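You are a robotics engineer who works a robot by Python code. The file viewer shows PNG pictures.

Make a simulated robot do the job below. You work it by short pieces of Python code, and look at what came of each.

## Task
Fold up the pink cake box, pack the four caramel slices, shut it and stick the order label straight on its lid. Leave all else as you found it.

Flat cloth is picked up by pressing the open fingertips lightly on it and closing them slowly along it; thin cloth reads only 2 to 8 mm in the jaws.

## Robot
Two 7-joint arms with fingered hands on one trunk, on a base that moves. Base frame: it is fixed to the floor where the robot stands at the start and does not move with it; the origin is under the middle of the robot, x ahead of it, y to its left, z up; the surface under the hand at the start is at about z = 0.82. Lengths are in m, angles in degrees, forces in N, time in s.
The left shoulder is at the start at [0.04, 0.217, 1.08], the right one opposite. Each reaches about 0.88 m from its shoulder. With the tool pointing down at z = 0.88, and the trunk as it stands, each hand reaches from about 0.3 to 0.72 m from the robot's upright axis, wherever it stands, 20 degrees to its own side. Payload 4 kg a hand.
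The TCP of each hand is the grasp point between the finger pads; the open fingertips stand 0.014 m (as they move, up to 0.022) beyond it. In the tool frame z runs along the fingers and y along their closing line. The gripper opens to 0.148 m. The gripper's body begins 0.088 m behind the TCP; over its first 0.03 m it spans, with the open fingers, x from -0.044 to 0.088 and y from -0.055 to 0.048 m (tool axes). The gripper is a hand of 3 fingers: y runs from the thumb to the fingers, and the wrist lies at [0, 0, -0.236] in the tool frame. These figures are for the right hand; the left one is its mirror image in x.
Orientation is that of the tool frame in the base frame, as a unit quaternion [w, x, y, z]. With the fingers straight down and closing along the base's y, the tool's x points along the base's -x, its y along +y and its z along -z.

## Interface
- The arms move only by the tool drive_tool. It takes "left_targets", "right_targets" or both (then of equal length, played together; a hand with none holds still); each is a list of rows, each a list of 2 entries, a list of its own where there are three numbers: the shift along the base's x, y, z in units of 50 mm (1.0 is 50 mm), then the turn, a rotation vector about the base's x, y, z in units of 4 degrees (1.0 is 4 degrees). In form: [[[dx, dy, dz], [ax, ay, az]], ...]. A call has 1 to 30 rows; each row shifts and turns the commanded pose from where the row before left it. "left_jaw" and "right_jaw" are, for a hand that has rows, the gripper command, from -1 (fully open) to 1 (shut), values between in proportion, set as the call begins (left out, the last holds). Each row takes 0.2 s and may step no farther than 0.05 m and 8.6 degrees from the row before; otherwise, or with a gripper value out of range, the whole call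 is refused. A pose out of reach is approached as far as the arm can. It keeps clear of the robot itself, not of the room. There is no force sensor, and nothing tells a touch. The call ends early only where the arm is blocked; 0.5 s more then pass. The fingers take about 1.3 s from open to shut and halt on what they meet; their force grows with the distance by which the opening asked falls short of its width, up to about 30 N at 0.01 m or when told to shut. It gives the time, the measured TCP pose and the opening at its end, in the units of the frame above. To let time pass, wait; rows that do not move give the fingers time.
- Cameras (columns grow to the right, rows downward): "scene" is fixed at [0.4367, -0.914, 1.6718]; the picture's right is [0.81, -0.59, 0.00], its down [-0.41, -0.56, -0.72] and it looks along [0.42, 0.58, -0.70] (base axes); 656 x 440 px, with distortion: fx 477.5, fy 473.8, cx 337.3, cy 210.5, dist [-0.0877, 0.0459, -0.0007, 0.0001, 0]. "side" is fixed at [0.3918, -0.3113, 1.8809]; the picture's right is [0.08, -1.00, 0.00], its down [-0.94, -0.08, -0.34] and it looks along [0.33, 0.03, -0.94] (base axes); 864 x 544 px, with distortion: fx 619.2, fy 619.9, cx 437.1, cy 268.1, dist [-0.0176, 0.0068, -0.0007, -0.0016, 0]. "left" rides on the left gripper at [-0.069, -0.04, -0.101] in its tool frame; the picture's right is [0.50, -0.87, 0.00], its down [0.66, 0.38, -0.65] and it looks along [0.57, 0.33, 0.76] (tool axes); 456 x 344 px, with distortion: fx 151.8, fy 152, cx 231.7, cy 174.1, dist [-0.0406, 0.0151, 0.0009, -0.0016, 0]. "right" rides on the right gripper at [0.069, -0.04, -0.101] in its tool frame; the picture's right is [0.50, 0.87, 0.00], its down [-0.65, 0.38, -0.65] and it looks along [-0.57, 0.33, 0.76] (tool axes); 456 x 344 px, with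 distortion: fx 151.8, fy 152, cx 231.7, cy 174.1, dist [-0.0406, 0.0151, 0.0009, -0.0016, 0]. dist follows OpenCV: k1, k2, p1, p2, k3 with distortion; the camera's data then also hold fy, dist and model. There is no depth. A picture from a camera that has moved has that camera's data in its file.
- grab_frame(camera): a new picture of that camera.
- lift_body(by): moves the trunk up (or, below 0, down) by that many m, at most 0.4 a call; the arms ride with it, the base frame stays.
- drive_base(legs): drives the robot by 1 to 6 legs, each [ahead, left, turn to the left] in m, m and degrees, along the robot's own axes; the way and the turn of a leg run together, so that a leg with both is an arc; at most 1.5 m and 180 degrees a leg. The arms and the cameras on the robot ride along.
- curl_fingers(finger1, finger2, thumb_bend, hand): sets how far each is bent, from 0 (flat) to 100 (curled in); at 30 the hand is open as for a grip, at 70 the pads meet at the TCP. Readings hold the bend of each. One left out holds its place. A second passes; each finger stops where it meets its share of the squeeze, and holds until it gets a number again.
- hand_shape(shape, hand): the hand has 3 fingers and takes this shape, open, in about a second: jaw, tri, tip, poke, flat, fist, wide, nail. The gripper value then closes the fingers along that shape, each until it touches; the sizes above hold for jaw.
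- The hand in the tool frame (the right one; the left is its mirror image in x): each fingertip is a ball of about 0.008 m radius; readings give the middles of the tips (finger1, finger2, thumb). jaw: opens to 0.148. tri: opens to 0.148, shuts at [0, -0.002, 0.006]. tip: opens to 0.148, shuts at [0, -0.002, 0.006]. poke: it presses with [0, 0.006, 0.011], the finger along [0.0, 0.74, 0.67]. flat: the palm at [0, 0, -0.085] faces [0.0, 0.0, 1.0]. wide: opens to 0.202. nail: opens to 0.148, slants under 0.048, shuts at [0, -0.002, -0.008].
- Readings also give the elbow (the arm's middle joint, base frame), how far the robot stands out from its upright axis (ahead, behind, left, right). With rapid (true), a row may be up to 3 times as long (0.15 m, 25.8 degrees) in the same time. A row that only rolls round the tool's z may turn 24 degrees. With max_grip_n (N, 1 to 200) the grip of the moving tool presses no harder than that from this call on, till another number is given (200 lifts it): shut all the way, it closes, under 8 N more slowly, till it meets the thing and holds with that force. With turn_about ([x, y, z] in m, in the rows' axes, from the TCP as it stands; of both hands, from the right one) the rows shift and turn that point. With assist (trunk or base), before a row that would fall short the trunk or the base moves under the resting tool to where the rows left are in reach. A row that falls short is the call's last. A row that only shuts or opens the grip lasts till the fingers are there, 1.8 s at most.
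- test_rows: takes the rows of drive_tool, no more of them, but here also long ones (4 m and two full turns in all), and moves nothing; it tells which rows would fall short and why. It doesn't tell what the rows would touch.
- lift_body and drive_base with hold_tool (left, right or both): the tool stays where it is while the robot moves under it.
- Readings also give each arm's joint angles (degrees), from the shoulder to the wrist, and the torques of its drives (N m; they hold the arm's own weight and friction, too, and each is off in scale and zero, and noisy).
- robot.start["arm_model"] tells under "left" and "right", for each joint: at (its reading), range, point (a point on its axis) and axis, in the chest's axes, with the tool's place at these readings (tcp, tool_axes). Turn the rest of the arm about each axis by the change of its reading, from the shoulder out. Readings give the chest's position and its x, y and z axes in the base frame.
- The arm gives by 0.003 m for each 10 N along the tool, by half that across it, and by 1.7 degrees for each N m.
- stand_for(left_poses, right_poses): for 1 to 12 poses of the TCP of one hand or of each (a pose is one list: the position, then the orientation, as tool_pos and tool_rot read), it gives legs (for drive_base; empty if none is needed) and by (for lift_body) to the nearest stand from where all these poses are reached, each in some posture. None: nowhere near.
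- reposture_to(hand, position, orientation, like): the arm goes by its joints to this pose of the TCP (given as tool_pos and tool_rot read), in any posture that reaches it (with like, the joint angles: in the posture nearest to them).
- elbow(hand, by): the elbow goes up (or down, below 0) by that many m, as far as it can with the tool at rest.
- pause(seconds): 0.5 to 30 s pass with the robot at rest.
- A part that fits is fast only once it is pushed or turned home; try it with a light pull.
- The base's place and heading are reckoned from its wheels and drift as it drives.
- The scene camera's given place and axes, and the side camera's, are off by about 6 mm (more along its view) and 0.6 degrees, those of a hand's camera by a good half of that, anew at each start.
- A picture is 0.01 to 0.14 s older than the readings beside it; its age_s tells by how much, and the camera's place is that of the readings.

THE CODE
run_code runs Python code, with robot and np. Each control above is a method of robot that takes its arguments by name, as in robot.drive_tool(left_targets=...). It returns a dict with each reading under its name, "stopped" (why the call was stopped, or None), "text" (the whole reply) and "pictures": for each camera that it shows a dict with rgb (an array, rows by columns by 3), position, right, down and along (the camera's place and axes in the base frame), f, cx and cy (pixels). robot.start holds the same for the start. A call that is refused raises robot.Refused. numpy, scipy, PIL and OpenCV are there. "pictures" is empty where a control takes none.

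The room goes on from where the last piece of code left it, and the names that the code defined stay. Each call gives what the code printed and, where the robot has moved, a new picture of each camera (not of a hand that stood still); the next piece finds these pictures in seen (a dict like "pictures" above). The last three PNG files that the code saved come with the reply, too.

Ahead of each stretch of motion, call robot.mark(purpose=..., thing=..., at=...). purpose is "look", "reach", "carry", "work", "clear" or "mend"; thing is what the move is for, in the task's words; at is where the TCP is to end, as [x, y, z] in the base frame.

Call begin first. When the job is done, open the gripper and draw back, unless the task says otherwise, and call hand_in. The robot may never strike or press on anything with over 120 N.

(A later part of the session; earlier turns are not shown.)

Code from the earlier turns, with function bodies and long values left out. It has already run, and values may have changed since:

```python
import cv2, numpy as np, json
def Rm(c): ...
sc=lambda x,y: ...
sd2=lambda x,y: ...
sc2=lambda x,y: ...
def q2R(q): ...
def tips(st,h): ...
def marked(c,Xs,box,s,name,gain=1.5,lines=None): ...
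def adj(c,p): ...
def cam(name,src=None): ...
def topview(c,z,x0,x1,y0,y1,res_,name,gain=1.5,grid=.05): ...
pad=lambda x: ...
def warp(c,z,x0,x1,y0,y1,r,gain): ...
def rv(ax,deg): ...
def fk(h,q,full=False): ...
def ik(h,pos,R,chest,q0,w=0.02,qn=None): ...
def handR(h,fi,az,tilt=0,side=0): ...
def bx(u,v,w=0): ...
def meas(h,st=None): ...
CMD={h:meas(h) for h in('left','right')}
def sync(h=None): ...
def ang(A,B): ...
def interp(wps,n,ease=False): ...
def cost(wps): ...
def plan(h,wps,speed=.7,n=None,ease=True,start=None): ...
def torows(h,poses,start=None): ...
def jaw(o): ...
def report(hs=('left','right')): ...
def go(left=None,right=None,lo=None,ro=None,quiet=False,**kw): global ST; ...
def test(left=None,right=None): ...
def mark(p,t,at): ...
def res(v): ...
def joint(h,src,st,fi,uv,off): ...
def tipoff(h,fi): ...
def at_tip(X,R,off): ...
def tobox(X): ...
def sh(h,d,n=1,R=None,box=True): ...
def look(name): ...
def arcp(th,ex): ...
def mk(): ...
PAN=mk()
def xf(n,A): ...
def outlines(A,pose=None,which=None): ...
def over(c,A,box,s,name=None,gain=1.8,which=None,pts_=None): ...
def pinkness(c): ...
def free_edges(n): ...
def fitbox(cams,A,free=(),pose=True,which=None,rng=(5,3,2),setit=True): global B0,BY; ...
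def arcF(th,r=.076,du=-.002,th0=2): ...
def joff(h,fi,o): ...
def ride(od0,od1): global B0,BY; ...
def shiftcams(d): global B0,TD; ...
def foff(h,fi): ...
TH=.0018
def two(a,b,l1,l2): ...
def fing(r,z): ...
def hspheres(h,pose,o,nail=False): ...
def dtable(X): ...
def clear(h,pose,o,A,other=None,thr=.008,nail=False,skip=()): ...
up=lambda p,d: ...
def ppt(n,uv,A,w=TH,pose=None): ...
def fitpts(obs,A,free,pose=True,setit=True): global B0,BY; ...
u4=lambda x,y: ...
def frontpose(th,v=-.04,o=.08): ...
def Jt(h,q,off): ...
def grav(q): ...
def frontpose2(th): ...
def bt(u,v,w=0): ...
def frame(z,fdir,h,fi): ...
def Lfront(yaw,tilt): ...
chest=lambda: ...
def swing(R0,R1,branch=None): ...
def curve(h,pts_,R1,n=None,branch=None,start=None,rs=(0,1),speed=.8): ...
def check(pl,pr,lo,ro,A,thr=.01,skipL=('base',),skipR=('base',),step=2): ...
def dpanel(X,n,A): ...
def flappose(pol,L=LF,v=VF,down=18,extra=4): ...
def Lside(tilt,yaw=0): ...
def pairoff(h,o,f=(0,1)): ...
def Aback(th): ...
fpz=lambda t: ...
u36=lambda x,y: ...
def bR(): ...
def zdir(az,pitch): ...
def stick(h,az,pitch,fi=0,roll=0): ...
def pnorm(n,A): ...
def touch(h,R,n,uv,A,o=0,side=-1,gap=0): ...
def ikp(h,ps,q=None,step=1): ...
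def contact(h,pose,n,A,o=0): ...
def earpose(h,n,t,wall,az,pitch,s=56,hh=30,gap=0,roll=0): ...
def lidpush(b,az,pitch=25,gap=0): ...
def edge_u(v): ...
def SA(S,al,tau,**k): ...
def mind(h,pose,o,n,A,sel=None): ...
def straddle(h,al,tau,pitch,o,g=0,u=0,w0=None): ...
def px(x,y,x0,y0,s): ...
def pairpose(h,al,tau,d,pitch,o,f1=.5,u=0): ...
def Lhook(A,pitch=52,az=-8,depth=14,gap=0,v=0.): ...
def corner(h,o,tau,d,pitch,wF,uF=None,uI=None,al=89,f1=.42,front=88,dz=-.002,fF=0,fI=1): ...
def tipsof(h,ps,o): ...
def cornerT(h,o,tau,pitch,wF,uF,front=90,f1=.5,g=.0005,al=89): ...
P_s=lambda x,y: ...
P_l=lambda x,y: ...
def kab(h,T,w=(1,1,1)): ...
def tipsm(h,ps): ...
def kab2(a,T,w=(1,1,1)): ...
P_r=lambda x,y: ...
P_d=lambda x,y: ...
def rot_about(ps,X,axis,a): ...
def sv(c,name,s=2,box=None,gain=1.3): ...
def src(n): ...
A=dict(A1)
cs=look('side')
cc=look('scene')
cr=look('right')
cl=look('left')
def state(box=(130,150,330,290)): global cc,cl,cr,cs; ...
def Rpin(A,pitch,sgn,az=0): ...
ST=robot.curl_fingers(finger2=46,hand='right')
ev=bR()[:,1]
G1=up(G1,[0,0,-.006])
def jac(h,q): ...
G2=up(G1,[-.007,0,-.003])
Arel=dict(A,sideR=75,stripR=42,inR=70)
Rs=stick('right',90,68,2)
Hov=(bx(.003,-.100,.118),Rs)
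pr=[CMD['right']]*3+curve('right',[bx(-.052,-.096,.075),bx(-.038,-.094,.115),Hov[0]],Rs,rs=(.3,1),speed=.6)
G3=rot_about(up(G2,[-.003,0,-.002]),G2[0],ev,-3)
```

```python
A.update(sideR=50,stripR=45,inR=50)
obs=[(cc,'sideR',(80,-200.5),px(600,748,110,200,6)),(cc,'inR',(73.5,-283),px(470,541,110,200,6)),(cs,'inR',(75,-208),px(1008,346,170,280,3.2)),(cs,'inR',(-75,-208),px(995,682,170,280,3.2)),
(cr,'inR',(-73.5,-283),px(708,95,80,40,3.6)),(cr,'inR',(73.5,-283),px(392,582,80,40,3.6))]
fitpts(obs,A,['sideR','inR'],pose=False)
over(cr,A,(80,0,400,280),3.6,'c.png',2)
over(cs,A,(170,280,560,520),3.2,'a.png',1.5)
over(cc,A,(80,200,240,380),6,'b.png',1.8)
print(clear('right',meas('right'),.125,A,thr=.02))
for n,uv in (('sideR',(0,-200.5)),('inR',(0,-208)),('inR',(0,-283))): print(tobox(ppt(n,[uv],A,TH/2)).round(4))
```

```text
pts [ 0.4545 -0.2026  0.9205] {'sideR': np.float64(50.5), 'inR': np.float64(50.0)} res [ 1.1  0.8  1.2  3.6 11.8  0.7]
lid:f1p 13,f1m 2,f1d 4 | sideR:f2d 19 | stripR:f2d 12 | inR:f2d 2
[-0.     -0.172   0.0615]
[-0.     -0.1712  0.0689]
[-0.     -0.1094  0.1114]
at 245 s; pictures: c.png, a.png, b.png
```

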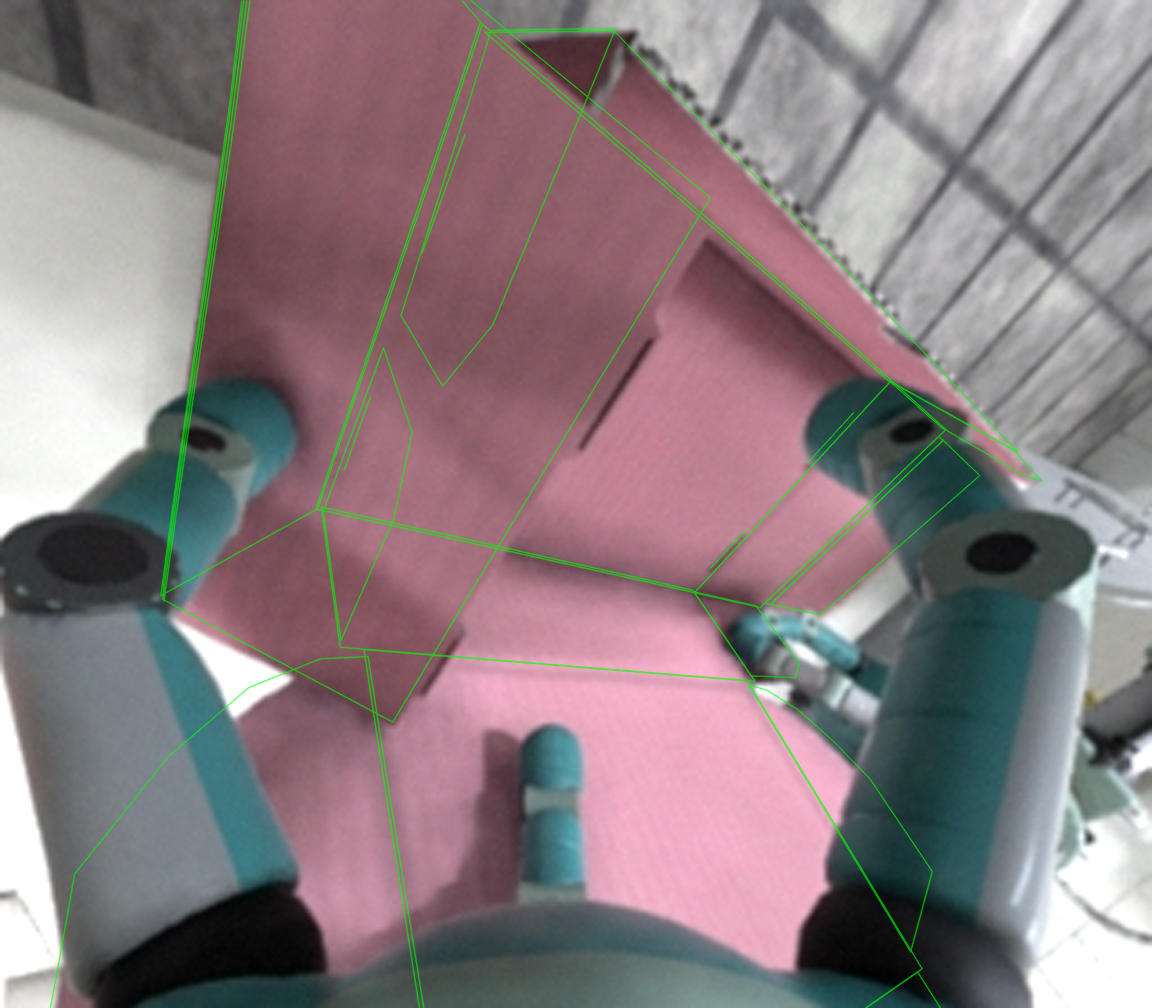

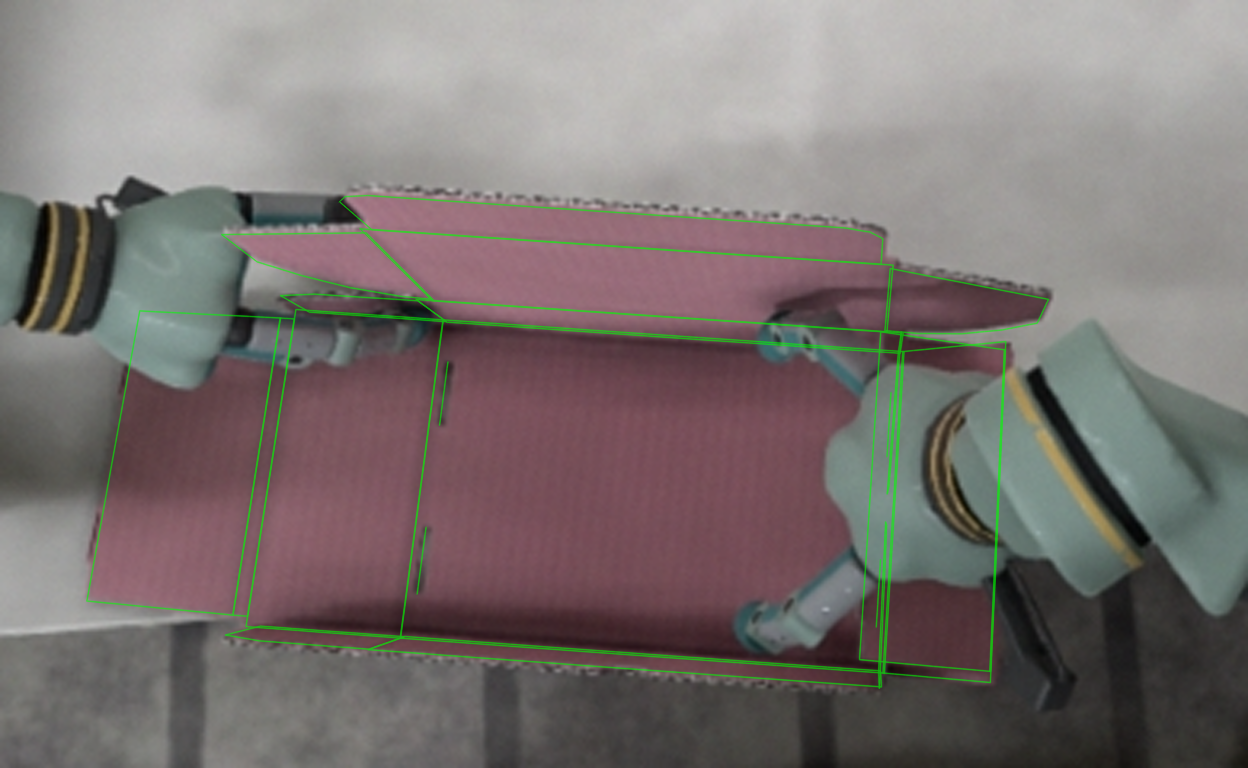

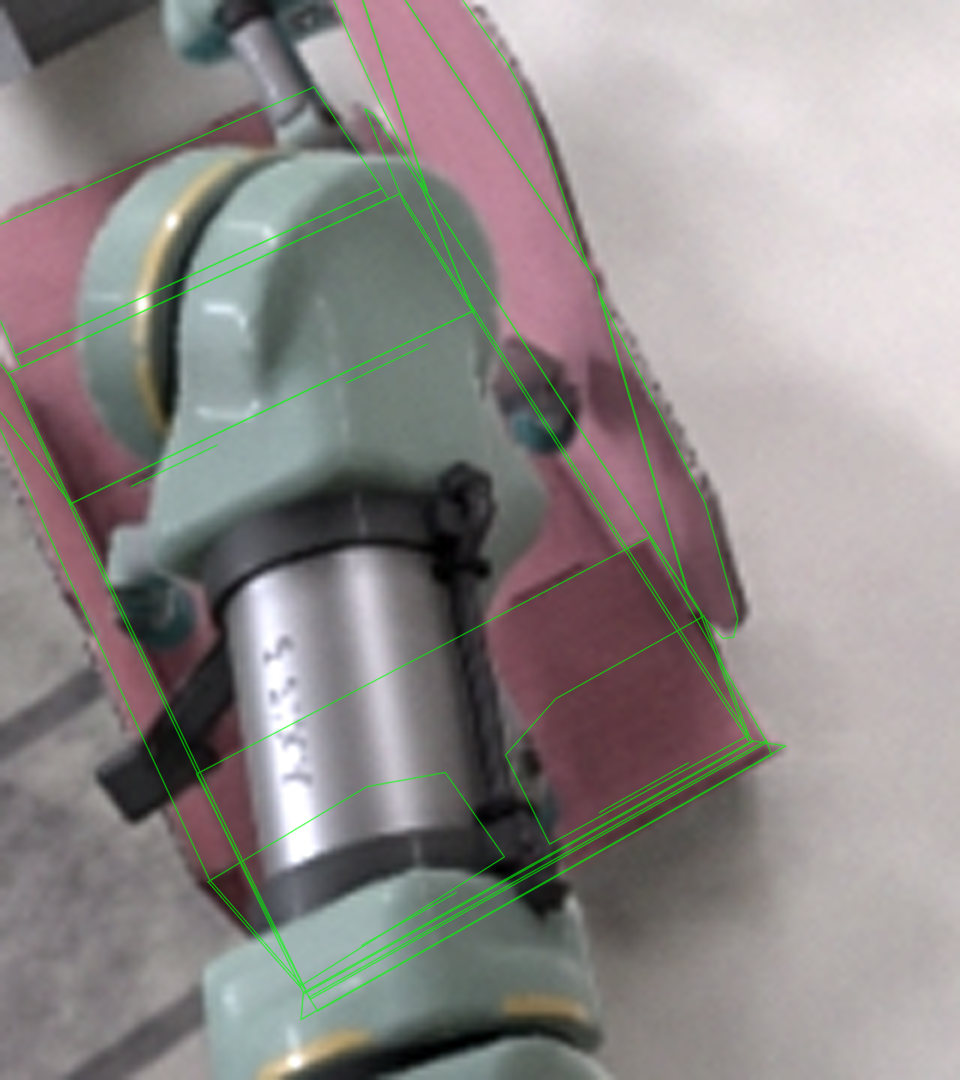

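```python
def SB(S,al,tau,base=None):
    s=max(tau*.47,tau-96); return dict(base or A,**{'side'+S:al,'strip'+S:s,'in'+S:tau-s})
def Rstr(h,pitch):
    sg=-1 if h=='right' else 1; p=np.radians(pitch)
    z=bR()@np.array([0,-sg*np.cos(p),-np.sin(p)]); y=bR()@np.array([0,-sg*np.sin(p),np.cos(p)])
    return np.c_[np.cross(y,z),y,z]
def thumbpt(h,AA,ht,u,g=0):
    S=h[0].upper(); sg=-1 if S=='R' else 1
    return ppt('side'+S,[(u,sg*(122+ht))],AA,TH/2)-pnorm('side'+S,AA)*(.0092+g)
def thumbpose(h,AA,ht,u,pitch,o,g=0):
    R=Rstr(h,pitch); return (thumbpt(h,AA,ht,u,g)-R@joff(h,2,o),R)
def pinch(h,al,tau,ht,d,u=0,g=0,base=None):
    S=h[0].upper(); sg=-1 if S=='R' else 1; AA=SB(S,al,tau,base)
    T=thumbpt(h,AA,ht,u); F=ppt('in'+S,[(u,sg*(208+d))],AA,TH/2)-pnorm('in'+S,AA)*.0092
    D=bR().T@(F-T); pitch=90-np.degrees(np.arctan2(D[2],-sg*D[1])); r=np.linalg.norm(D)/1.5; o=2*r-.016
    return thumbpose(h,AA,ht,u,pitch,o,g),o,pitch,AA
print(joff('right',2,.08),joff('right',0,.08))
for tau,d in ((95,48),(110,48),(125,48),(140,48),(152,47),(162,45),(171,42),(180,39)):
    ps,o,pitch,AA=pinch('right',90,tau,46,d,0)
    print(tau,round(o,3),round(pitch),tobox(ps[0]).round(3),ikp('right',[ps])[0],clear('right',ps,o,AA,thr=.005,skip=('base',)))
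```

```text
[ 2.93915232e-18 -4.80000000e-02  6.00000000e-03] [0.04156922 0.024      0.006     ]
95 0.086 56 [ 0.    -0.093  0.08 ] (array([  76.,   46.,  -67.,  111., -107.,   88.,  131.]), np.float64(0.0001)) earBR:f2d 5 | sideR:f2d -0 | inR:f0d 0,f1d 0
110 0.077 65 [ 0.    -0.091  0.072] (array([  81.,   42.,  -73.,  111., -113.,   94.,  133.]), np.float64(0.0)) earBR:f2d 5 | sideR:f2d -0 | inR:f0d -0,f1d -0
125 0.067 75 [ 0.    -0.093  0.064] (array([  87.,   37.,  -80.,  109., -117.,  101.,  134.]), np.float64(0.0)) earBR:f2d 5 | sideR:f2d -0 | inR:f0d 0,f1d 0
140 0.056 85 [ 0.    -0.096  0.056] (array([  91.,   32.,  -86.,  107., -121.,  108.,  135.]), np.float64(0.0002)) earBR:f2d 5 | sideR:f2d -0 | inR:f0d 0,f1d 0
152 0.046 93 [ 0.    -0.1    0.051] (array([  94.,   28.,  -92.,  105., -123.,  113.,  134.]), np.float64(0.0)) earBR:f2d 5 | sideR:f2d -0 | inR:f0d 0,f1d 0
162 0.037 98 [ 0.    -0.104  0.049] (array([  96.,   25.,  -95.,  104., -125.,  116.,  133.]), np.float64(0.0)) earBR:f2d 5 | sideR:f2d -0 | inR:f0d -0,f1d 0
171 0.028 101 [ 0.    -0.109  0.049] (array([  97.,   24.,  -97.,  103., -125.,  118.,  133.]), np.float64(0.0001)) earBR:f2d 5 | sideR:f2d -0 | inR:f0d -0,f1d -0
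180 0.019 103 [ 0.    -0.113  0.049] (array([  98.,   24.,  -98.,  103., -126.,  119.,  132.]), np.float64(0.0001)) earFR:f0d 4 | earBR:f1d 4,f2d 5 | sideR:f2d -0 | inR:f0d -0,f1d -0
at 245 s; pictures: none, as the robot has not moved
```

```python
U=-.003
def byth(h,v,w,pitch,o,u=U):
    R=Rstr(h,pitch); return (bx(u,v,w)-R@joff(h,2,o),R)
A0=SB('R',50.5,95)
w1=[byth('right',-.181,.087,61,.125),byth('right',-.191,.072,50,.125),byth('right',-.188,.053,42,.125),thumbpose('right',A0,62,U*1000,40,.125,.004)]
p1=plan('right',w1,n=7,ease=False)
seq=[(54,60,41),(60,57,43),(67,53,45),(74,50,47)]
p2=[thumbpose('right',SB('R',al,95),ht,U*1000,pi,.125) for al,ht,pi in seq]
seq3=[(80,48,49),(85,47,51),(88,46,52),(90.5,46,52)]
p3=[thumbpose('right',SB('R',al,95),ht,U*1000,pi,.10) for al,ht,pi in seq3]
for p in p1: print(clear('right',p,.125,A0,thr=.009,skip=('base',)))
print('--')
for p,s in zip(p2,seq): print(clear('right',p,.125,SB('R',s[0],95),thr=.009,skip=('base',)))
print('--')
for p,s in zip(p3,seq3): print(clear('right',p,.10,SB('R',s[0],95),thr=.012,skip=('base',)))
allp=[CMD['right']]+p1+p2+p3
print([round(cost(allp[i:i+2]),2) for i in range(len(allp)-1)])
print([(q.tolist(),e) for q,e in ikp('right',allp)][::3])
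```

```text
lid:f1m 5,f1d 8 | stripR:f2d 9 | inR:f2d 7
lid:f1m 8
lid:f1m 8 | flapR:f1m 8
lid:f1m 9 | flapR:f1m 8
flapR:f1m 7
sideR:f2d 8 | stripR:f2d 8 | flapR:f1m 7
lid:f1m 8 | sideR:f2d 4 | inR:f0d 2,f1d 2 | flapR:f1m 7
--
lid:f1m 7 | sideR:f2d 0 | stripR:f2d 9 | inR:f0d 6,f1d 6 | flapR:f1m 7
lid:f1m 7 | sideR:f2d 0 | inR:f0d 7,f1d 7
lid:f1m 7 | sideR:f2d 0 | inR:f0d 8,f1d 8
lid:f1m 7 | sideR:f2d 0
--
sideR:f2d 0 | inR:f0d 5,f1d 5
earFR:f2d 9 | earBR:f2d 10 | sideR:f2d 0 | inR:f0d 8,f1d 8
earFR:f2d 7 | earBR:f2d 8 | sideR:f2d 0 | inR:f0d 9,f1d 9
earFR:f2d 5 | earBR:f2d 6 | sideR:f2d -0 | inR:f0d 12,f1d 12
[np.float64(0.48), np.float64(0.48), np.float64(0.48), np.float64(0.48), np.float64(0.48), np.float64(0.48), np.float64(0.38), np.float64(0.17), np.float64(0.23), np.float64(0.23), np.float64(0.23), np.float64(0.23), np.float64(0.23), np.float64(0.12), np.float64(0.04)]
[([89.0, 41.0, -74.0, 108.0, -110.0, 101.0, 131.0], np.float64(0.0001)), ([80.0, 51.0, -65.0, 111.0, -102.0, 92.0, 126.0], np.float64(0.0)), ([69.0, 57.0, -58.0, 110.0, -91.0, 81.0, 119.0], np.float64(0.0)), ([68.0, 53.0, -60.0, 111.0, -94.0, 78.0, 124.0], np.float64(0.0)), ([72.0, 50.0, -64.0, 112.0, -101.0, 82.0, 128.0], np.float64(0.0002)), ([74.0, 47.0, -66.0, 112.0, -104.0, 84.0, 131.0], np.float64(0.0))]
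at 245 s; pictures: none, as the robot has not moved
```

```python
mark('work','stand the right side wall up',p3[-1][0])
go(None,p1+p2,quiet=True,max_grip_n=25)
go(None,p3,ro=.10)
state()
A.update(SB('R',90,95))
fitbox([cs,cc],A,['front','back','lid','tuck'],rng=(5,3,2))
over(cr,A,(80,0,400,280),3.6,'c.png',2)
over(cs,A,(170,280,560,520),3.2,'a.png',1.5)
over(cc,A,(80,200,240,380),6,'b.png',1.8)
print('R',(tobox(tips(ST,'right'))*1000).round(1).tolist())
```

```text
right pos [ 0.4508 -0.2928  0.9065] err [-2.1 -1.3  0.1] ang 0.4 open 0.1003 bend [43.0, 43.0, 43.0] q [74.0, 47.9, -65.2, 113.9, -104.4, 83.8, 132.2] 
   tips [[0.0502, 0.0291, 0.0049], [-0.05, 0.0291, 0.0062], [-0.0001, -0.0569, 0.0054]] tq [12.15, 1.12, 4.4, 1.03, 0.3, -0.45, -0.01]
L [[73.9, 134.1, 44.3], [74.8, 129.1, 51.1], [86.4, 132.1, 47.4]] [72.0, 71.0, 68.0]
R [[-55.4, -64.0, 101.4], [44.9, -63.5, 100.8], [-5.0, -131.5, 48.1]] [43.0, 43.0, 43.0]
fit 603 rms 0.82 [ 0.4508 -0.1988 -0.7098 85.9806 90.2909 -1.9397  2.1428] ['front', 'back', 'lid', 'tuck']
R [[-49.8, -69.4, 101.4], [50.4, -66.0, 100.8], [2.5, -135.4, 48.1]]
at 250 s; pictures: scene, right, side, c.png, a.png, b.png
```

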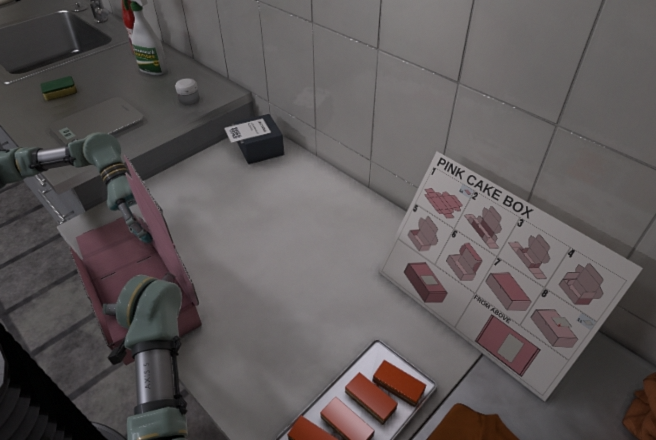

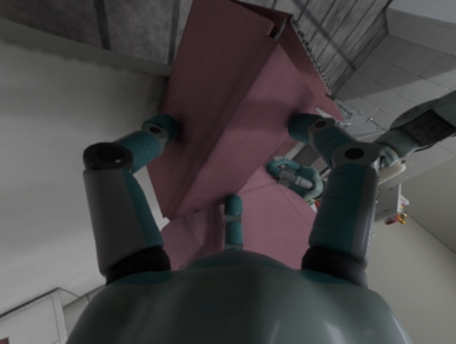

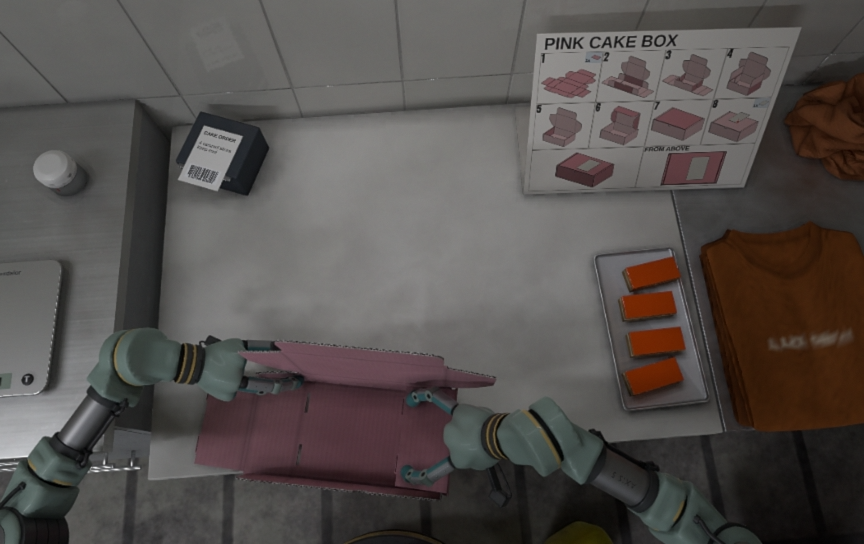

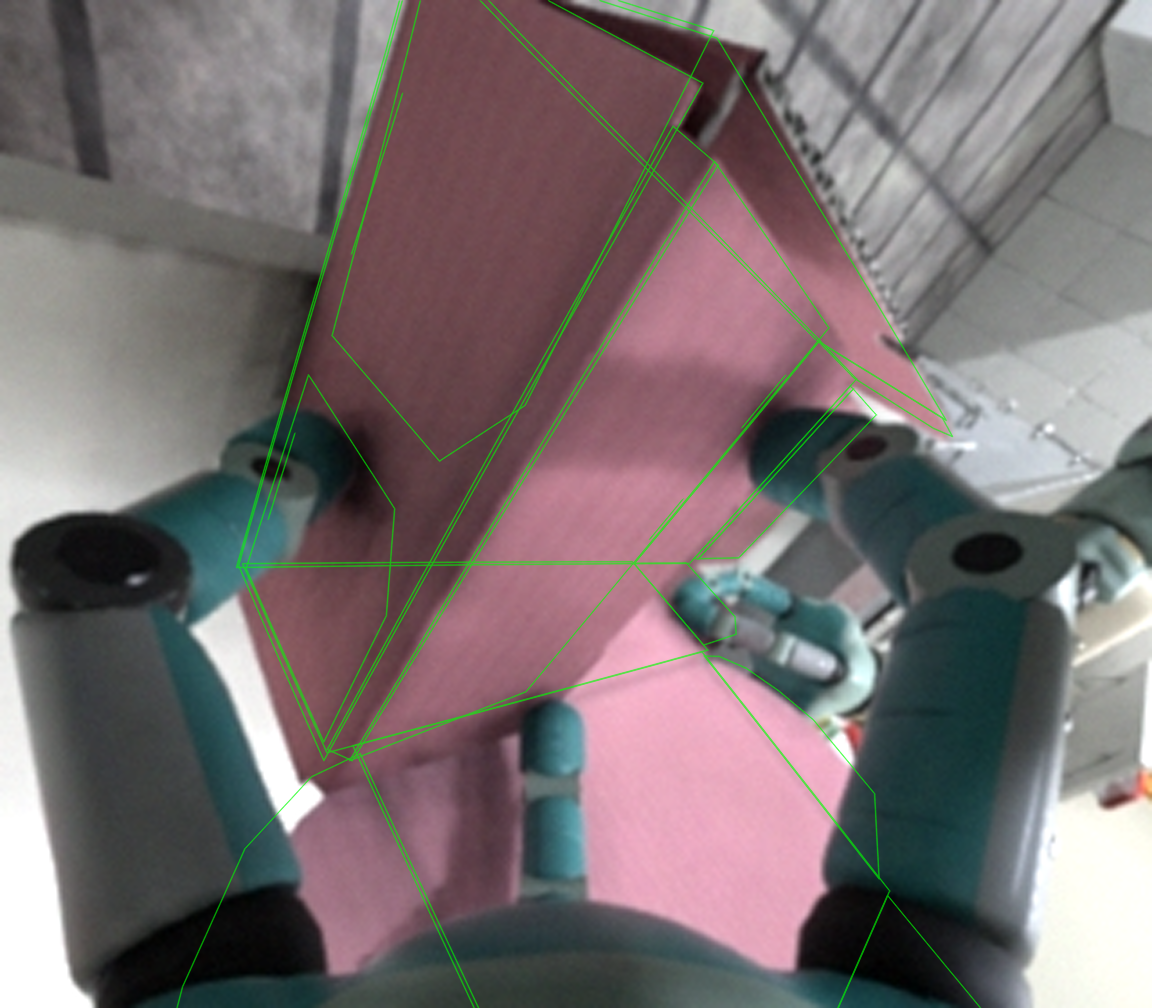

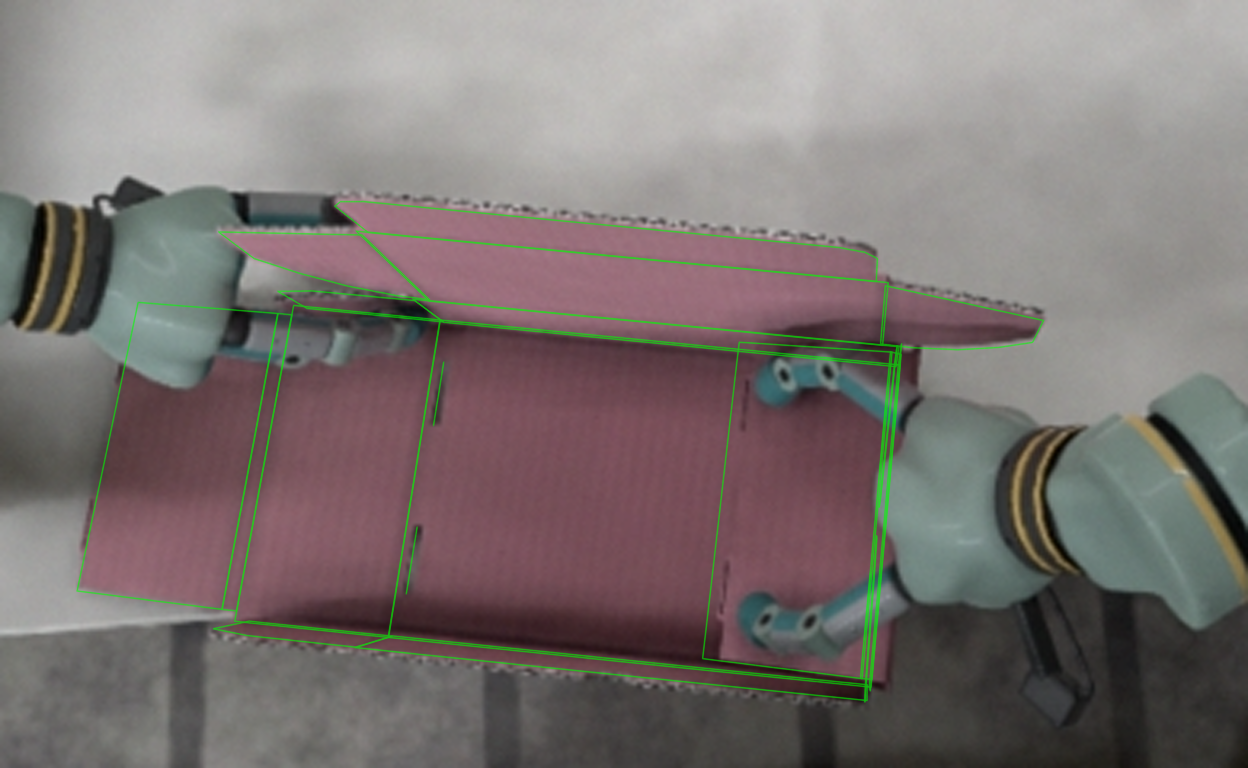

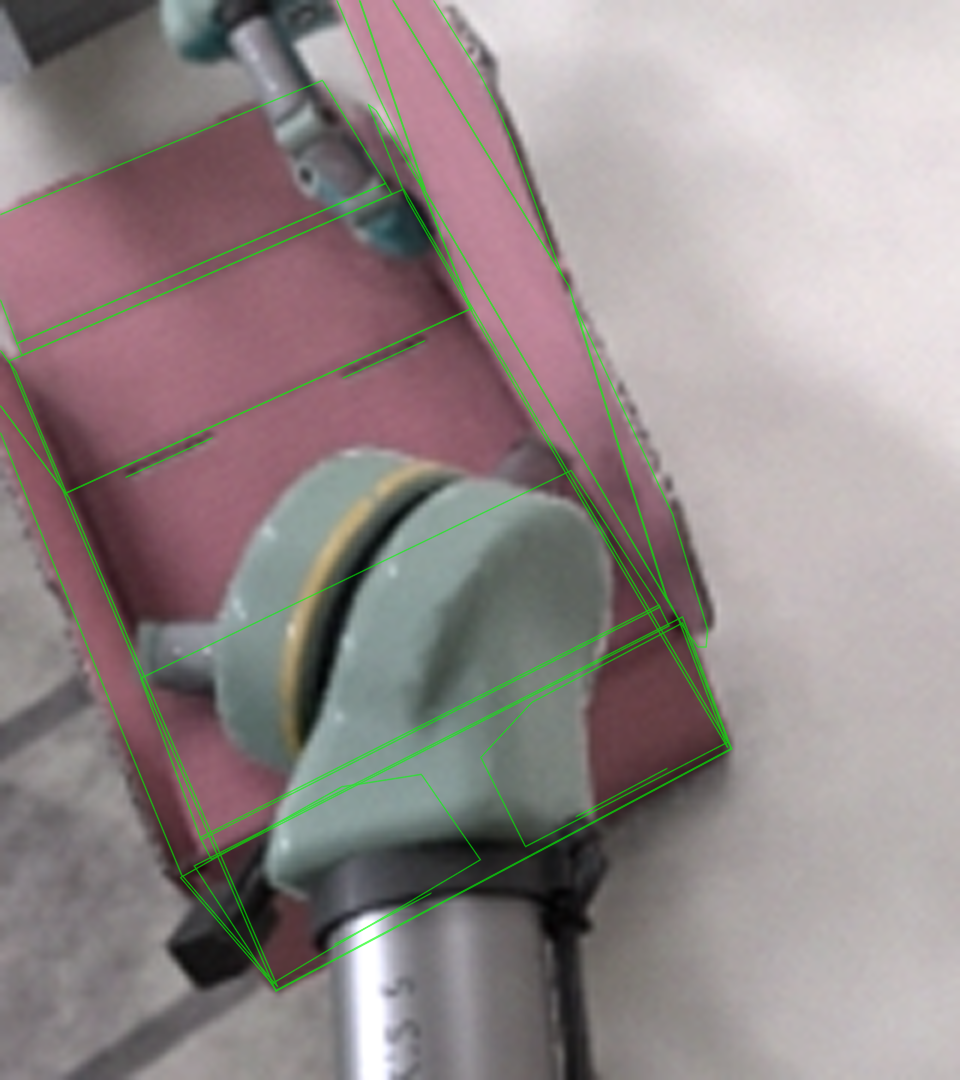

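```python
U=.002; gb=-.0025
mark('work','roll the right inner wall over into its slots',pinch('right',90,180,46,39,U*1000)[0][0])
pa=[thumbpose('right',SB('R',90,95),47,U*1000,52,.10,g) for g in (.001,gb)]
go(None,pa,quiet=True,max_grip_n=15)
PP=lambda tau,d: pinch('right',90,tau,47,d,U*1000,gb)
ps,o,pi,AA=PP(110,48); print(o,pi)
pb=plan('right',[PP(97,48)[0],ps],n=6,ease=False)
go(None,pb+[ps],ro=o-.002)
state()
A.update(SB('R',90,110))
fitbox([cs,cc],A,['front','back','lid','tuck'],rng=(5,3,2))
over(cr,A,(80,0,400,280),3.6,'c.png',2)
over(cs,A,(170,280,560,520),3.2,'a.png',1.5)
print('R',(tobox(tips(ST,'right'))*1000).round(1).tolist())
```

```text
0.07653839444046082 65.86665679730206
right pos [ 0.4499 -0.2892  0.8926] err [-1.8 -1.4  1.3] ang 0.2 open 0.0691 bend [54.0, 55.0, 49.0] q [82.4, 41.7, -73.9, 113.4, -113.8, 94.5, 138.0] 
   tips [[0.0327, 0.0185, 0.0051], [-0.0323, 0.0192, 0.0045], [0.0007, -0.0466, 0.0062]] tq [13.29, -1.53, 4.66, 0.63, 0.15, -0.73, -0.03]
L [[73.7, 132.2, 44.2], [74.8, 127.3, 51.1], [86.3, 130.7, 47.3]] [72.0, 71.0, 68.0]
R [[-32.5, -71.4, 76.6], [32.5, -71.0, 77.2], [-0.6, -130.4, 49.0]] [54.0, 55.0, 49.0]
fit 660 rms 0.91 [ 0.4488 -0.1981 -1.4264 86.4563 89.9935 -1.9405  2.3089] ['front', 'back', 'lid', 'tuck']
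R [[-29.5, -72.5, 76.6], [35.5, -71.2, 77.2], [3.2, -131.1, 49.0]]
at 253 s; pictures: scene, right, side, c.png, a.png
```

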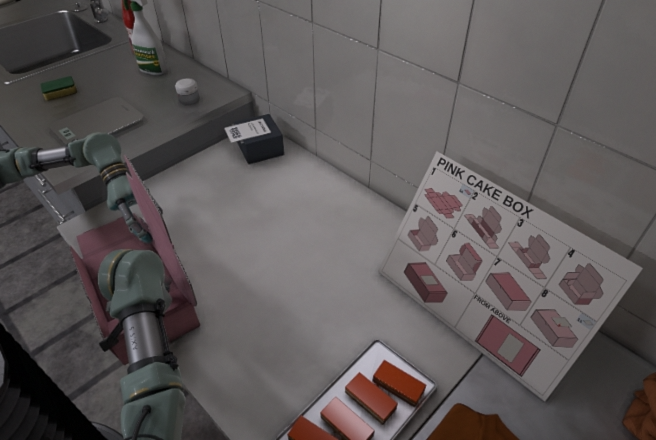

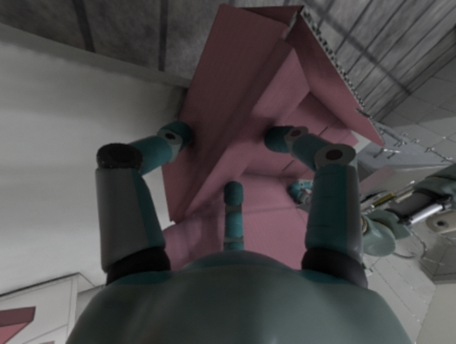

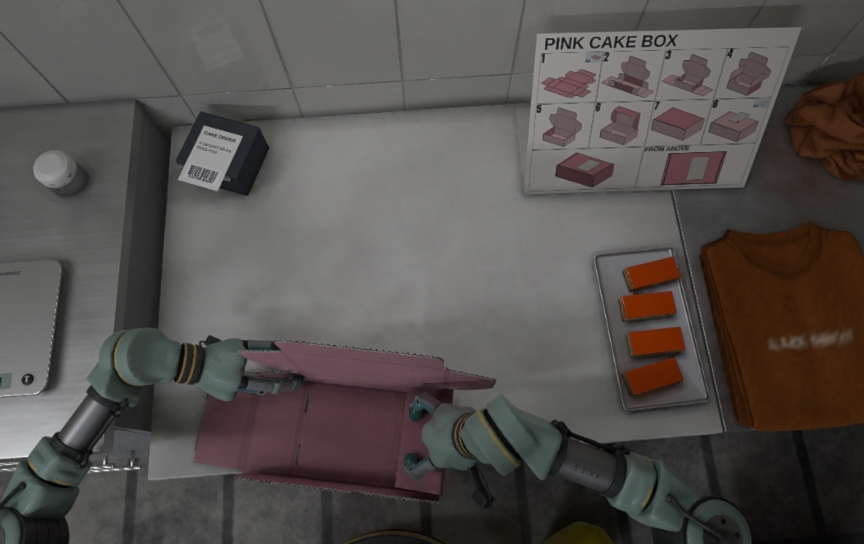

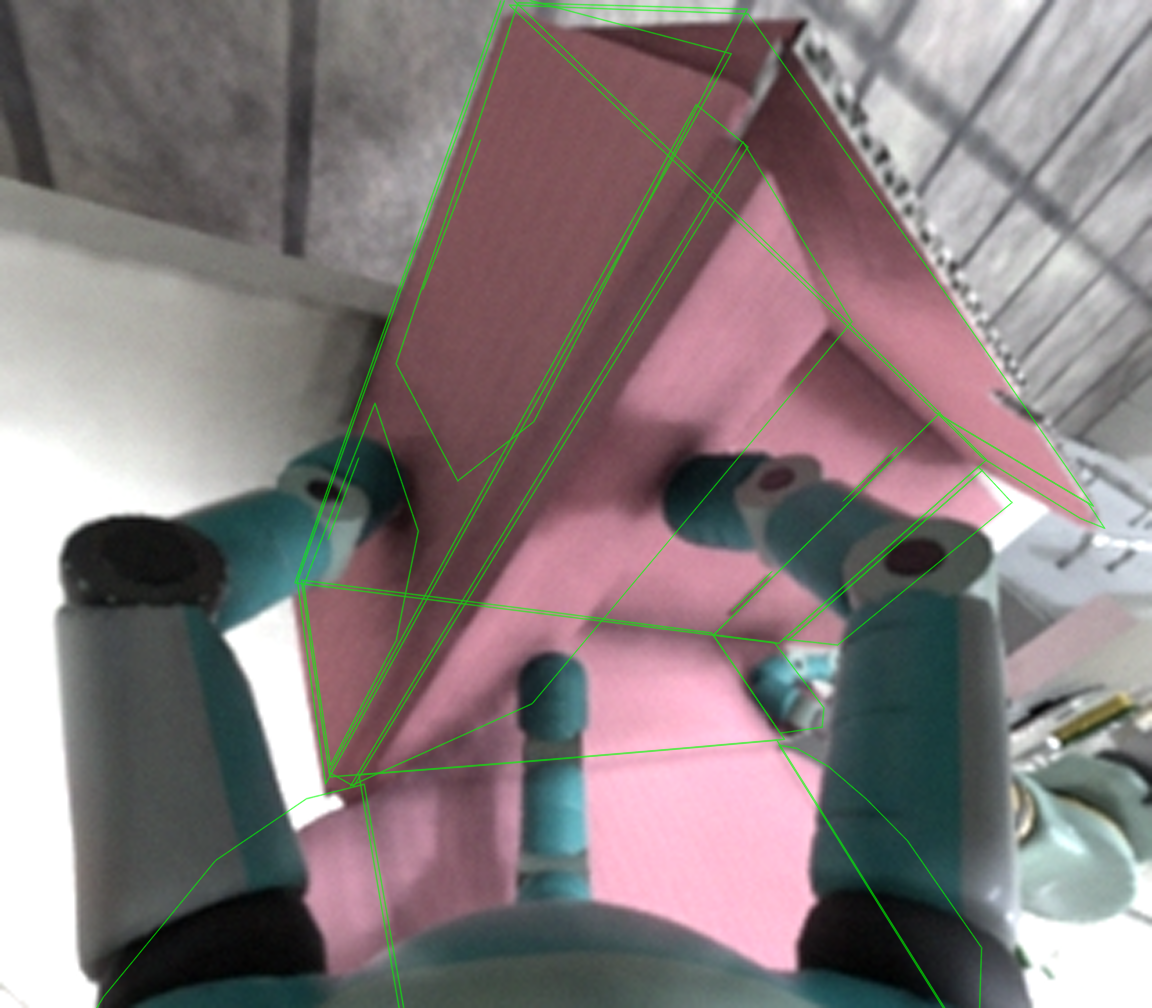

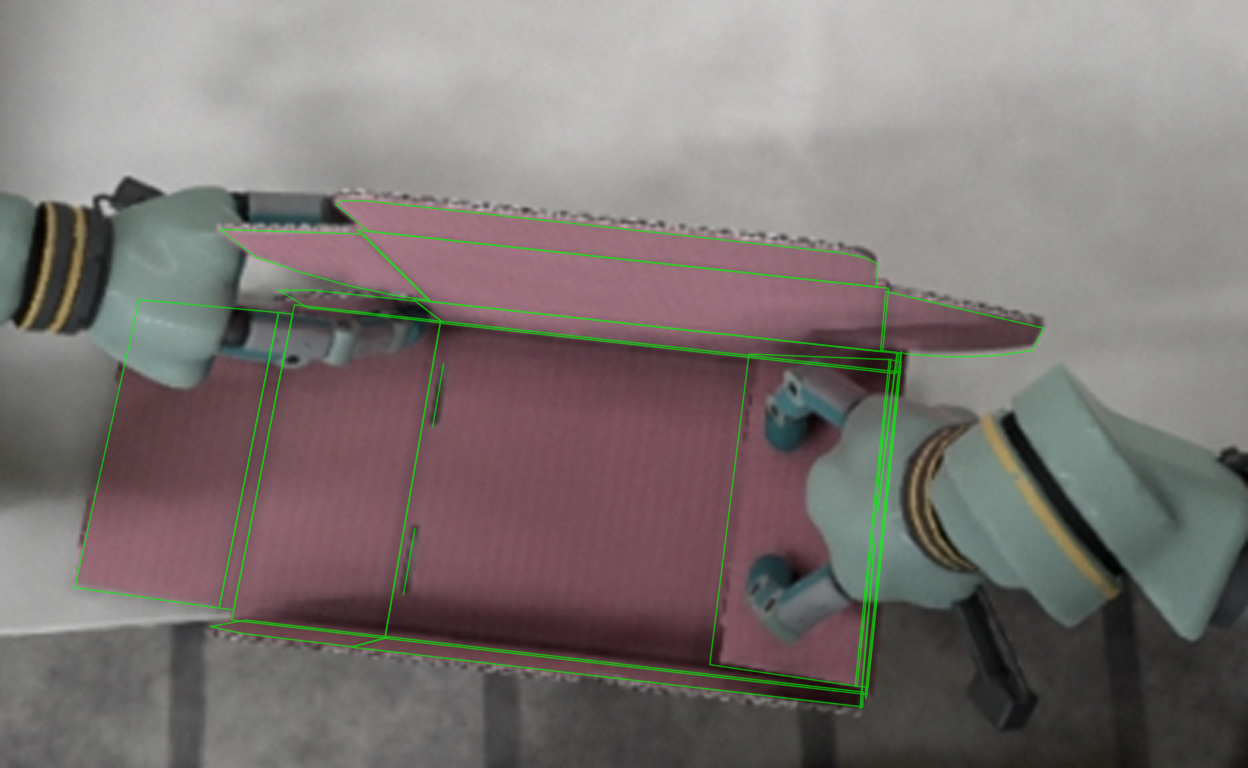

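```python
U=.005; gb=-.002
PP=lambda tau,d: pinch('right',90,tau,47,d,U*1000,gb)
ps,o,pi,AA=PP(138,49); print(o,pi)
pb=plan('right',[PP(125,49)[0],ps],n=7,ease=False)
go(None,pb+[ps],ro=o)
state()
A.update(SB('R',90,140))
fitbox([cs,cc],A,['front','back','lid','tuck'],rng=(5,3,2))
over(cr,A,(80,0,400,280),3.6,'c.png',2)
over(cs,A,(170,280,560,520),3.2,'a.png',1.5)
print('R',(tobox(tips(ST,'right'))*1000).round(1).tolist())
```

```text
0.05838651691671254 85.44754459925413
right pos [ 0.4508 -0.2912  0.8774] err [-0.6 -0.4  1.6] ang 0.1 open 0.0584 bend [56.0, 57.0, 53.0] q [92.0, 31.4, -86.6, 109.2, -121.1, 108.2, 139.5] 
   tips [[0.0295, 0.0173, 0.0065], [-0.0283, 0.016, 0.005], [-0.0001, -0.0395, 0.0054]] tq [13.32, -0.65, 4.31, 0.51, -0.01, -0.37, 0.1]
L [[74.2, 132.3, 44.2], [75.3, 127.4, 51.1], [86.8, 130.9, 47.3]] [72.0, 71.0, 68.0]
R [[-25.1, -75.2, 53.3], [32.7, -76.7, 54.7], [4.4, -131.9, 49.9]] [56.0, 57.0, 53.0]
fit 531 rms 0.79 [ 0.4485 -0.1979 -1.6253 86.347  90.0907 -1.8684  2.0119] ['front', 'back', 'lid', 'tuck']
R [[-24.6, -75.5, 53.3], [33.2, -76.7, 54.7], [5.2, -132.1, 49.9]]
at 255 s; pictures: scene, right, side, c.png, a.png
```

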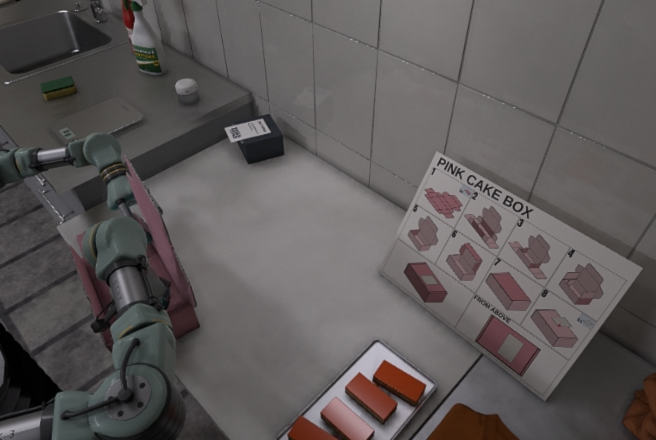

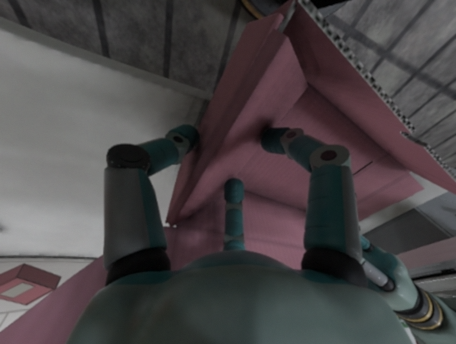

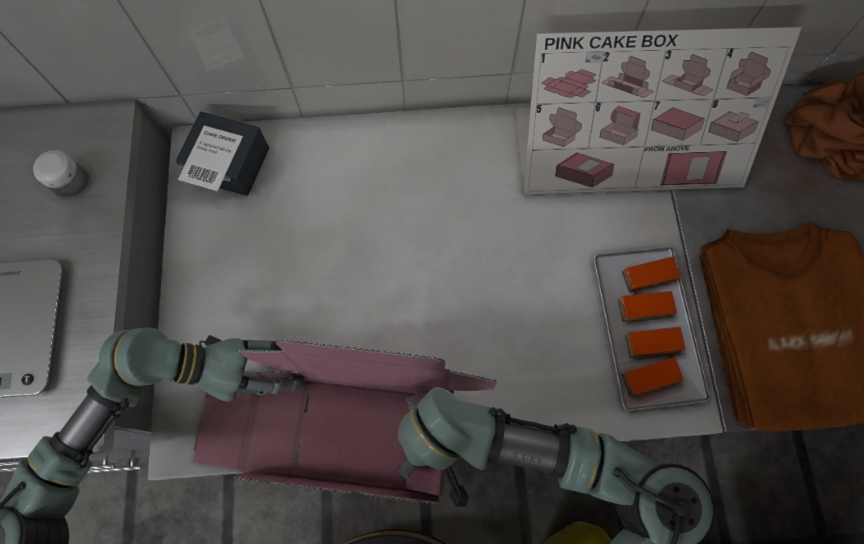

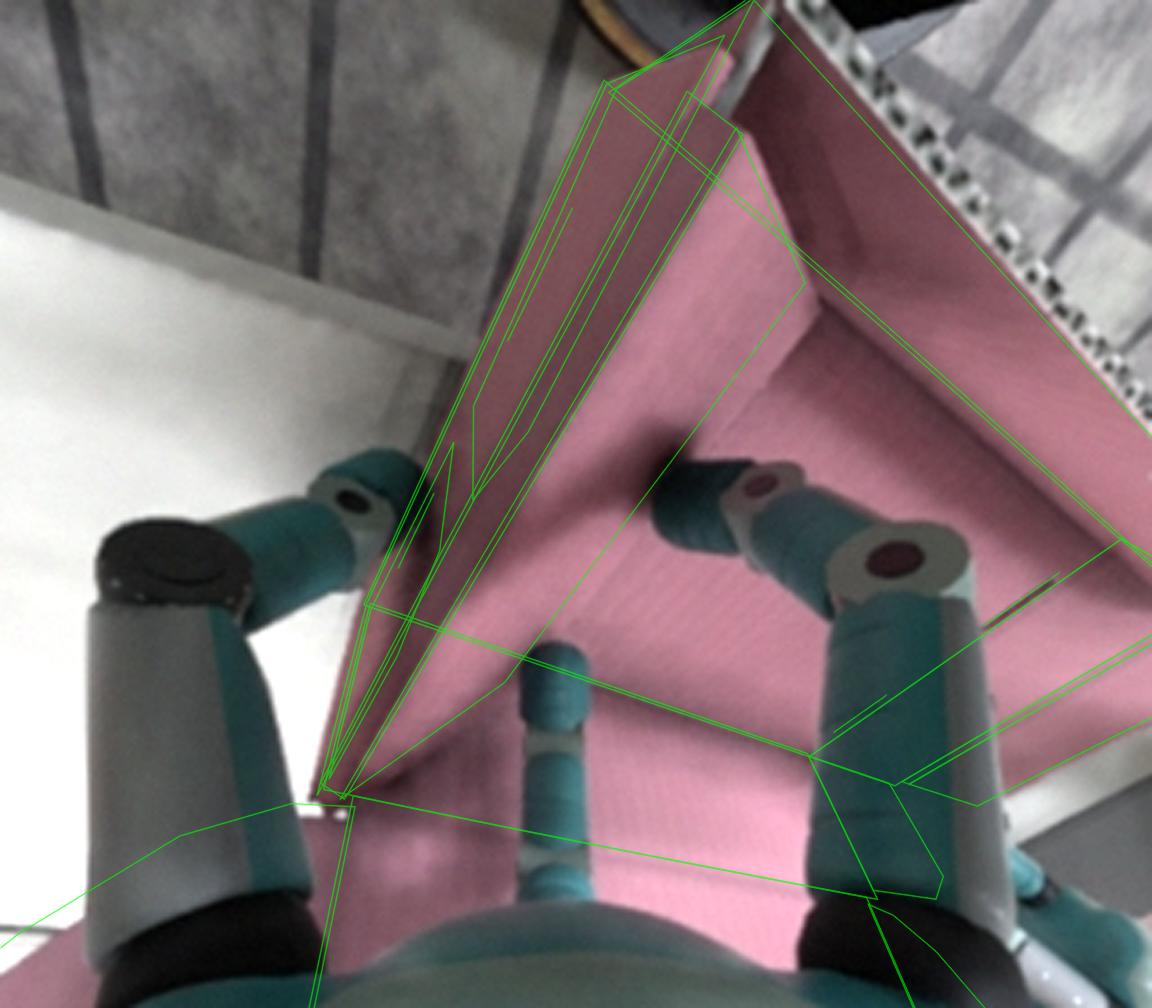

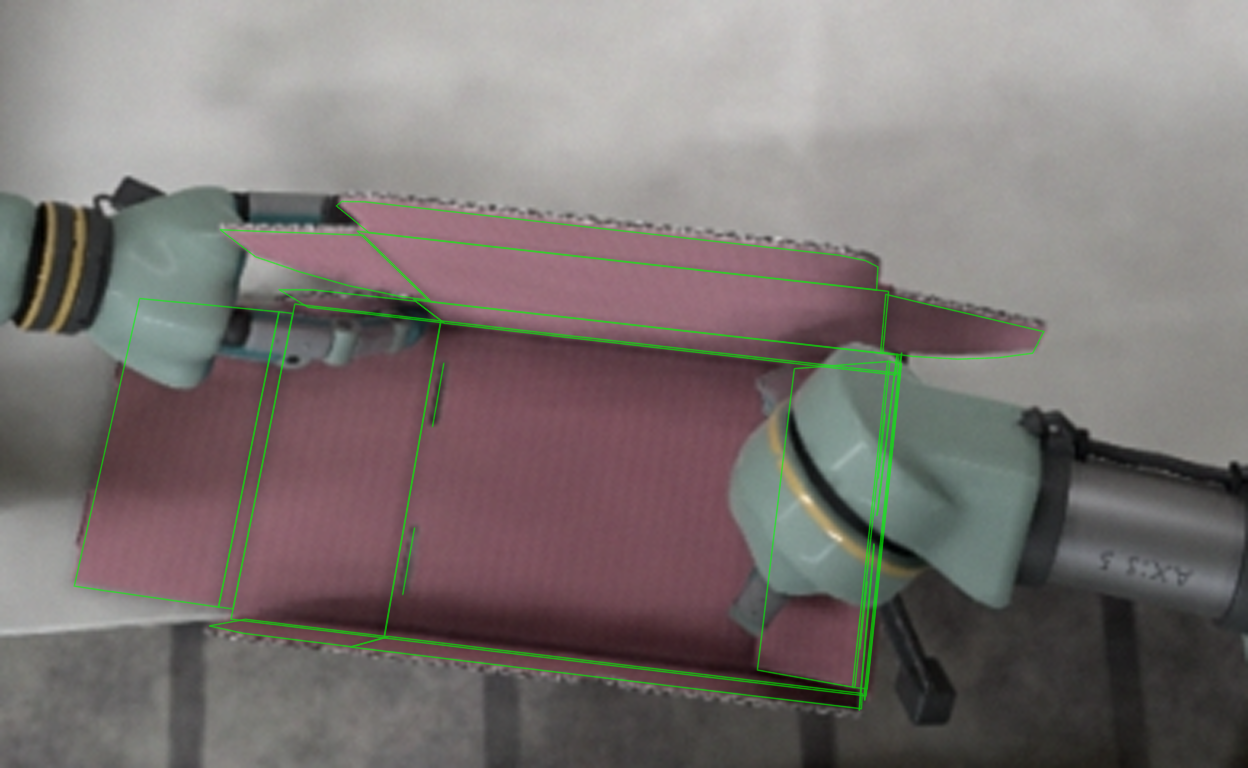

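```python
U=.006; gb=-.002
PP=lambda tau,d: pinch('right',90,tau,47,d,U*1000,gb)
ps,o,pi,AA=PP(162,47); print(o,pi)
pb=plan('right',[PP(150,48.5)[0],ps],n=7,ease=False)
go(None,pb+[ps],ro=o,max_grip_n=18)
state()
A.update(SB('R',90,160))
over(cr,A,(80,0,400,280),3.6,'c.png',2)
over(cs,A,(170,280,560,520),3.2,'a.png',1.5)
marked(cl,None,(90,150,230,260),7,'b.png',2)
```

```text
0.03822171217831787 102.151395541195
right pos [ 0.4518 -0.2998  0.8679] err [ 0.2 -0.3  0.8] ang 0.1 open 0.0382 bend [69.0, 69.0, 58.0] q [98.2, 22.1, -97.6, 103.6, -124.1, 118.0, 137.4] 
   tips [[0.0126, 0.0078, 0.0008], [-0.0112, 0.0082, 0.0011], [0.0, -0.0281, 0.0051]] tq [14.53, -1.37, 4.83, 0.12, 0.0, -0.54, 0.0]
L [[74.8, 134.4, 44.6], [75.9, 129.5, 51.5], [87.4, 133.0, 47.7]] [72.0, 71.0, 68.0]
R [[-6.4, -94.2, 46.5], [17.4, -94.0, 46.1], [6.2, -130.3, 49.8]] [69.0, 69.0, 58.0]
at 257 s; pictures: scene, right, side, c.png, a.png, b.png
```

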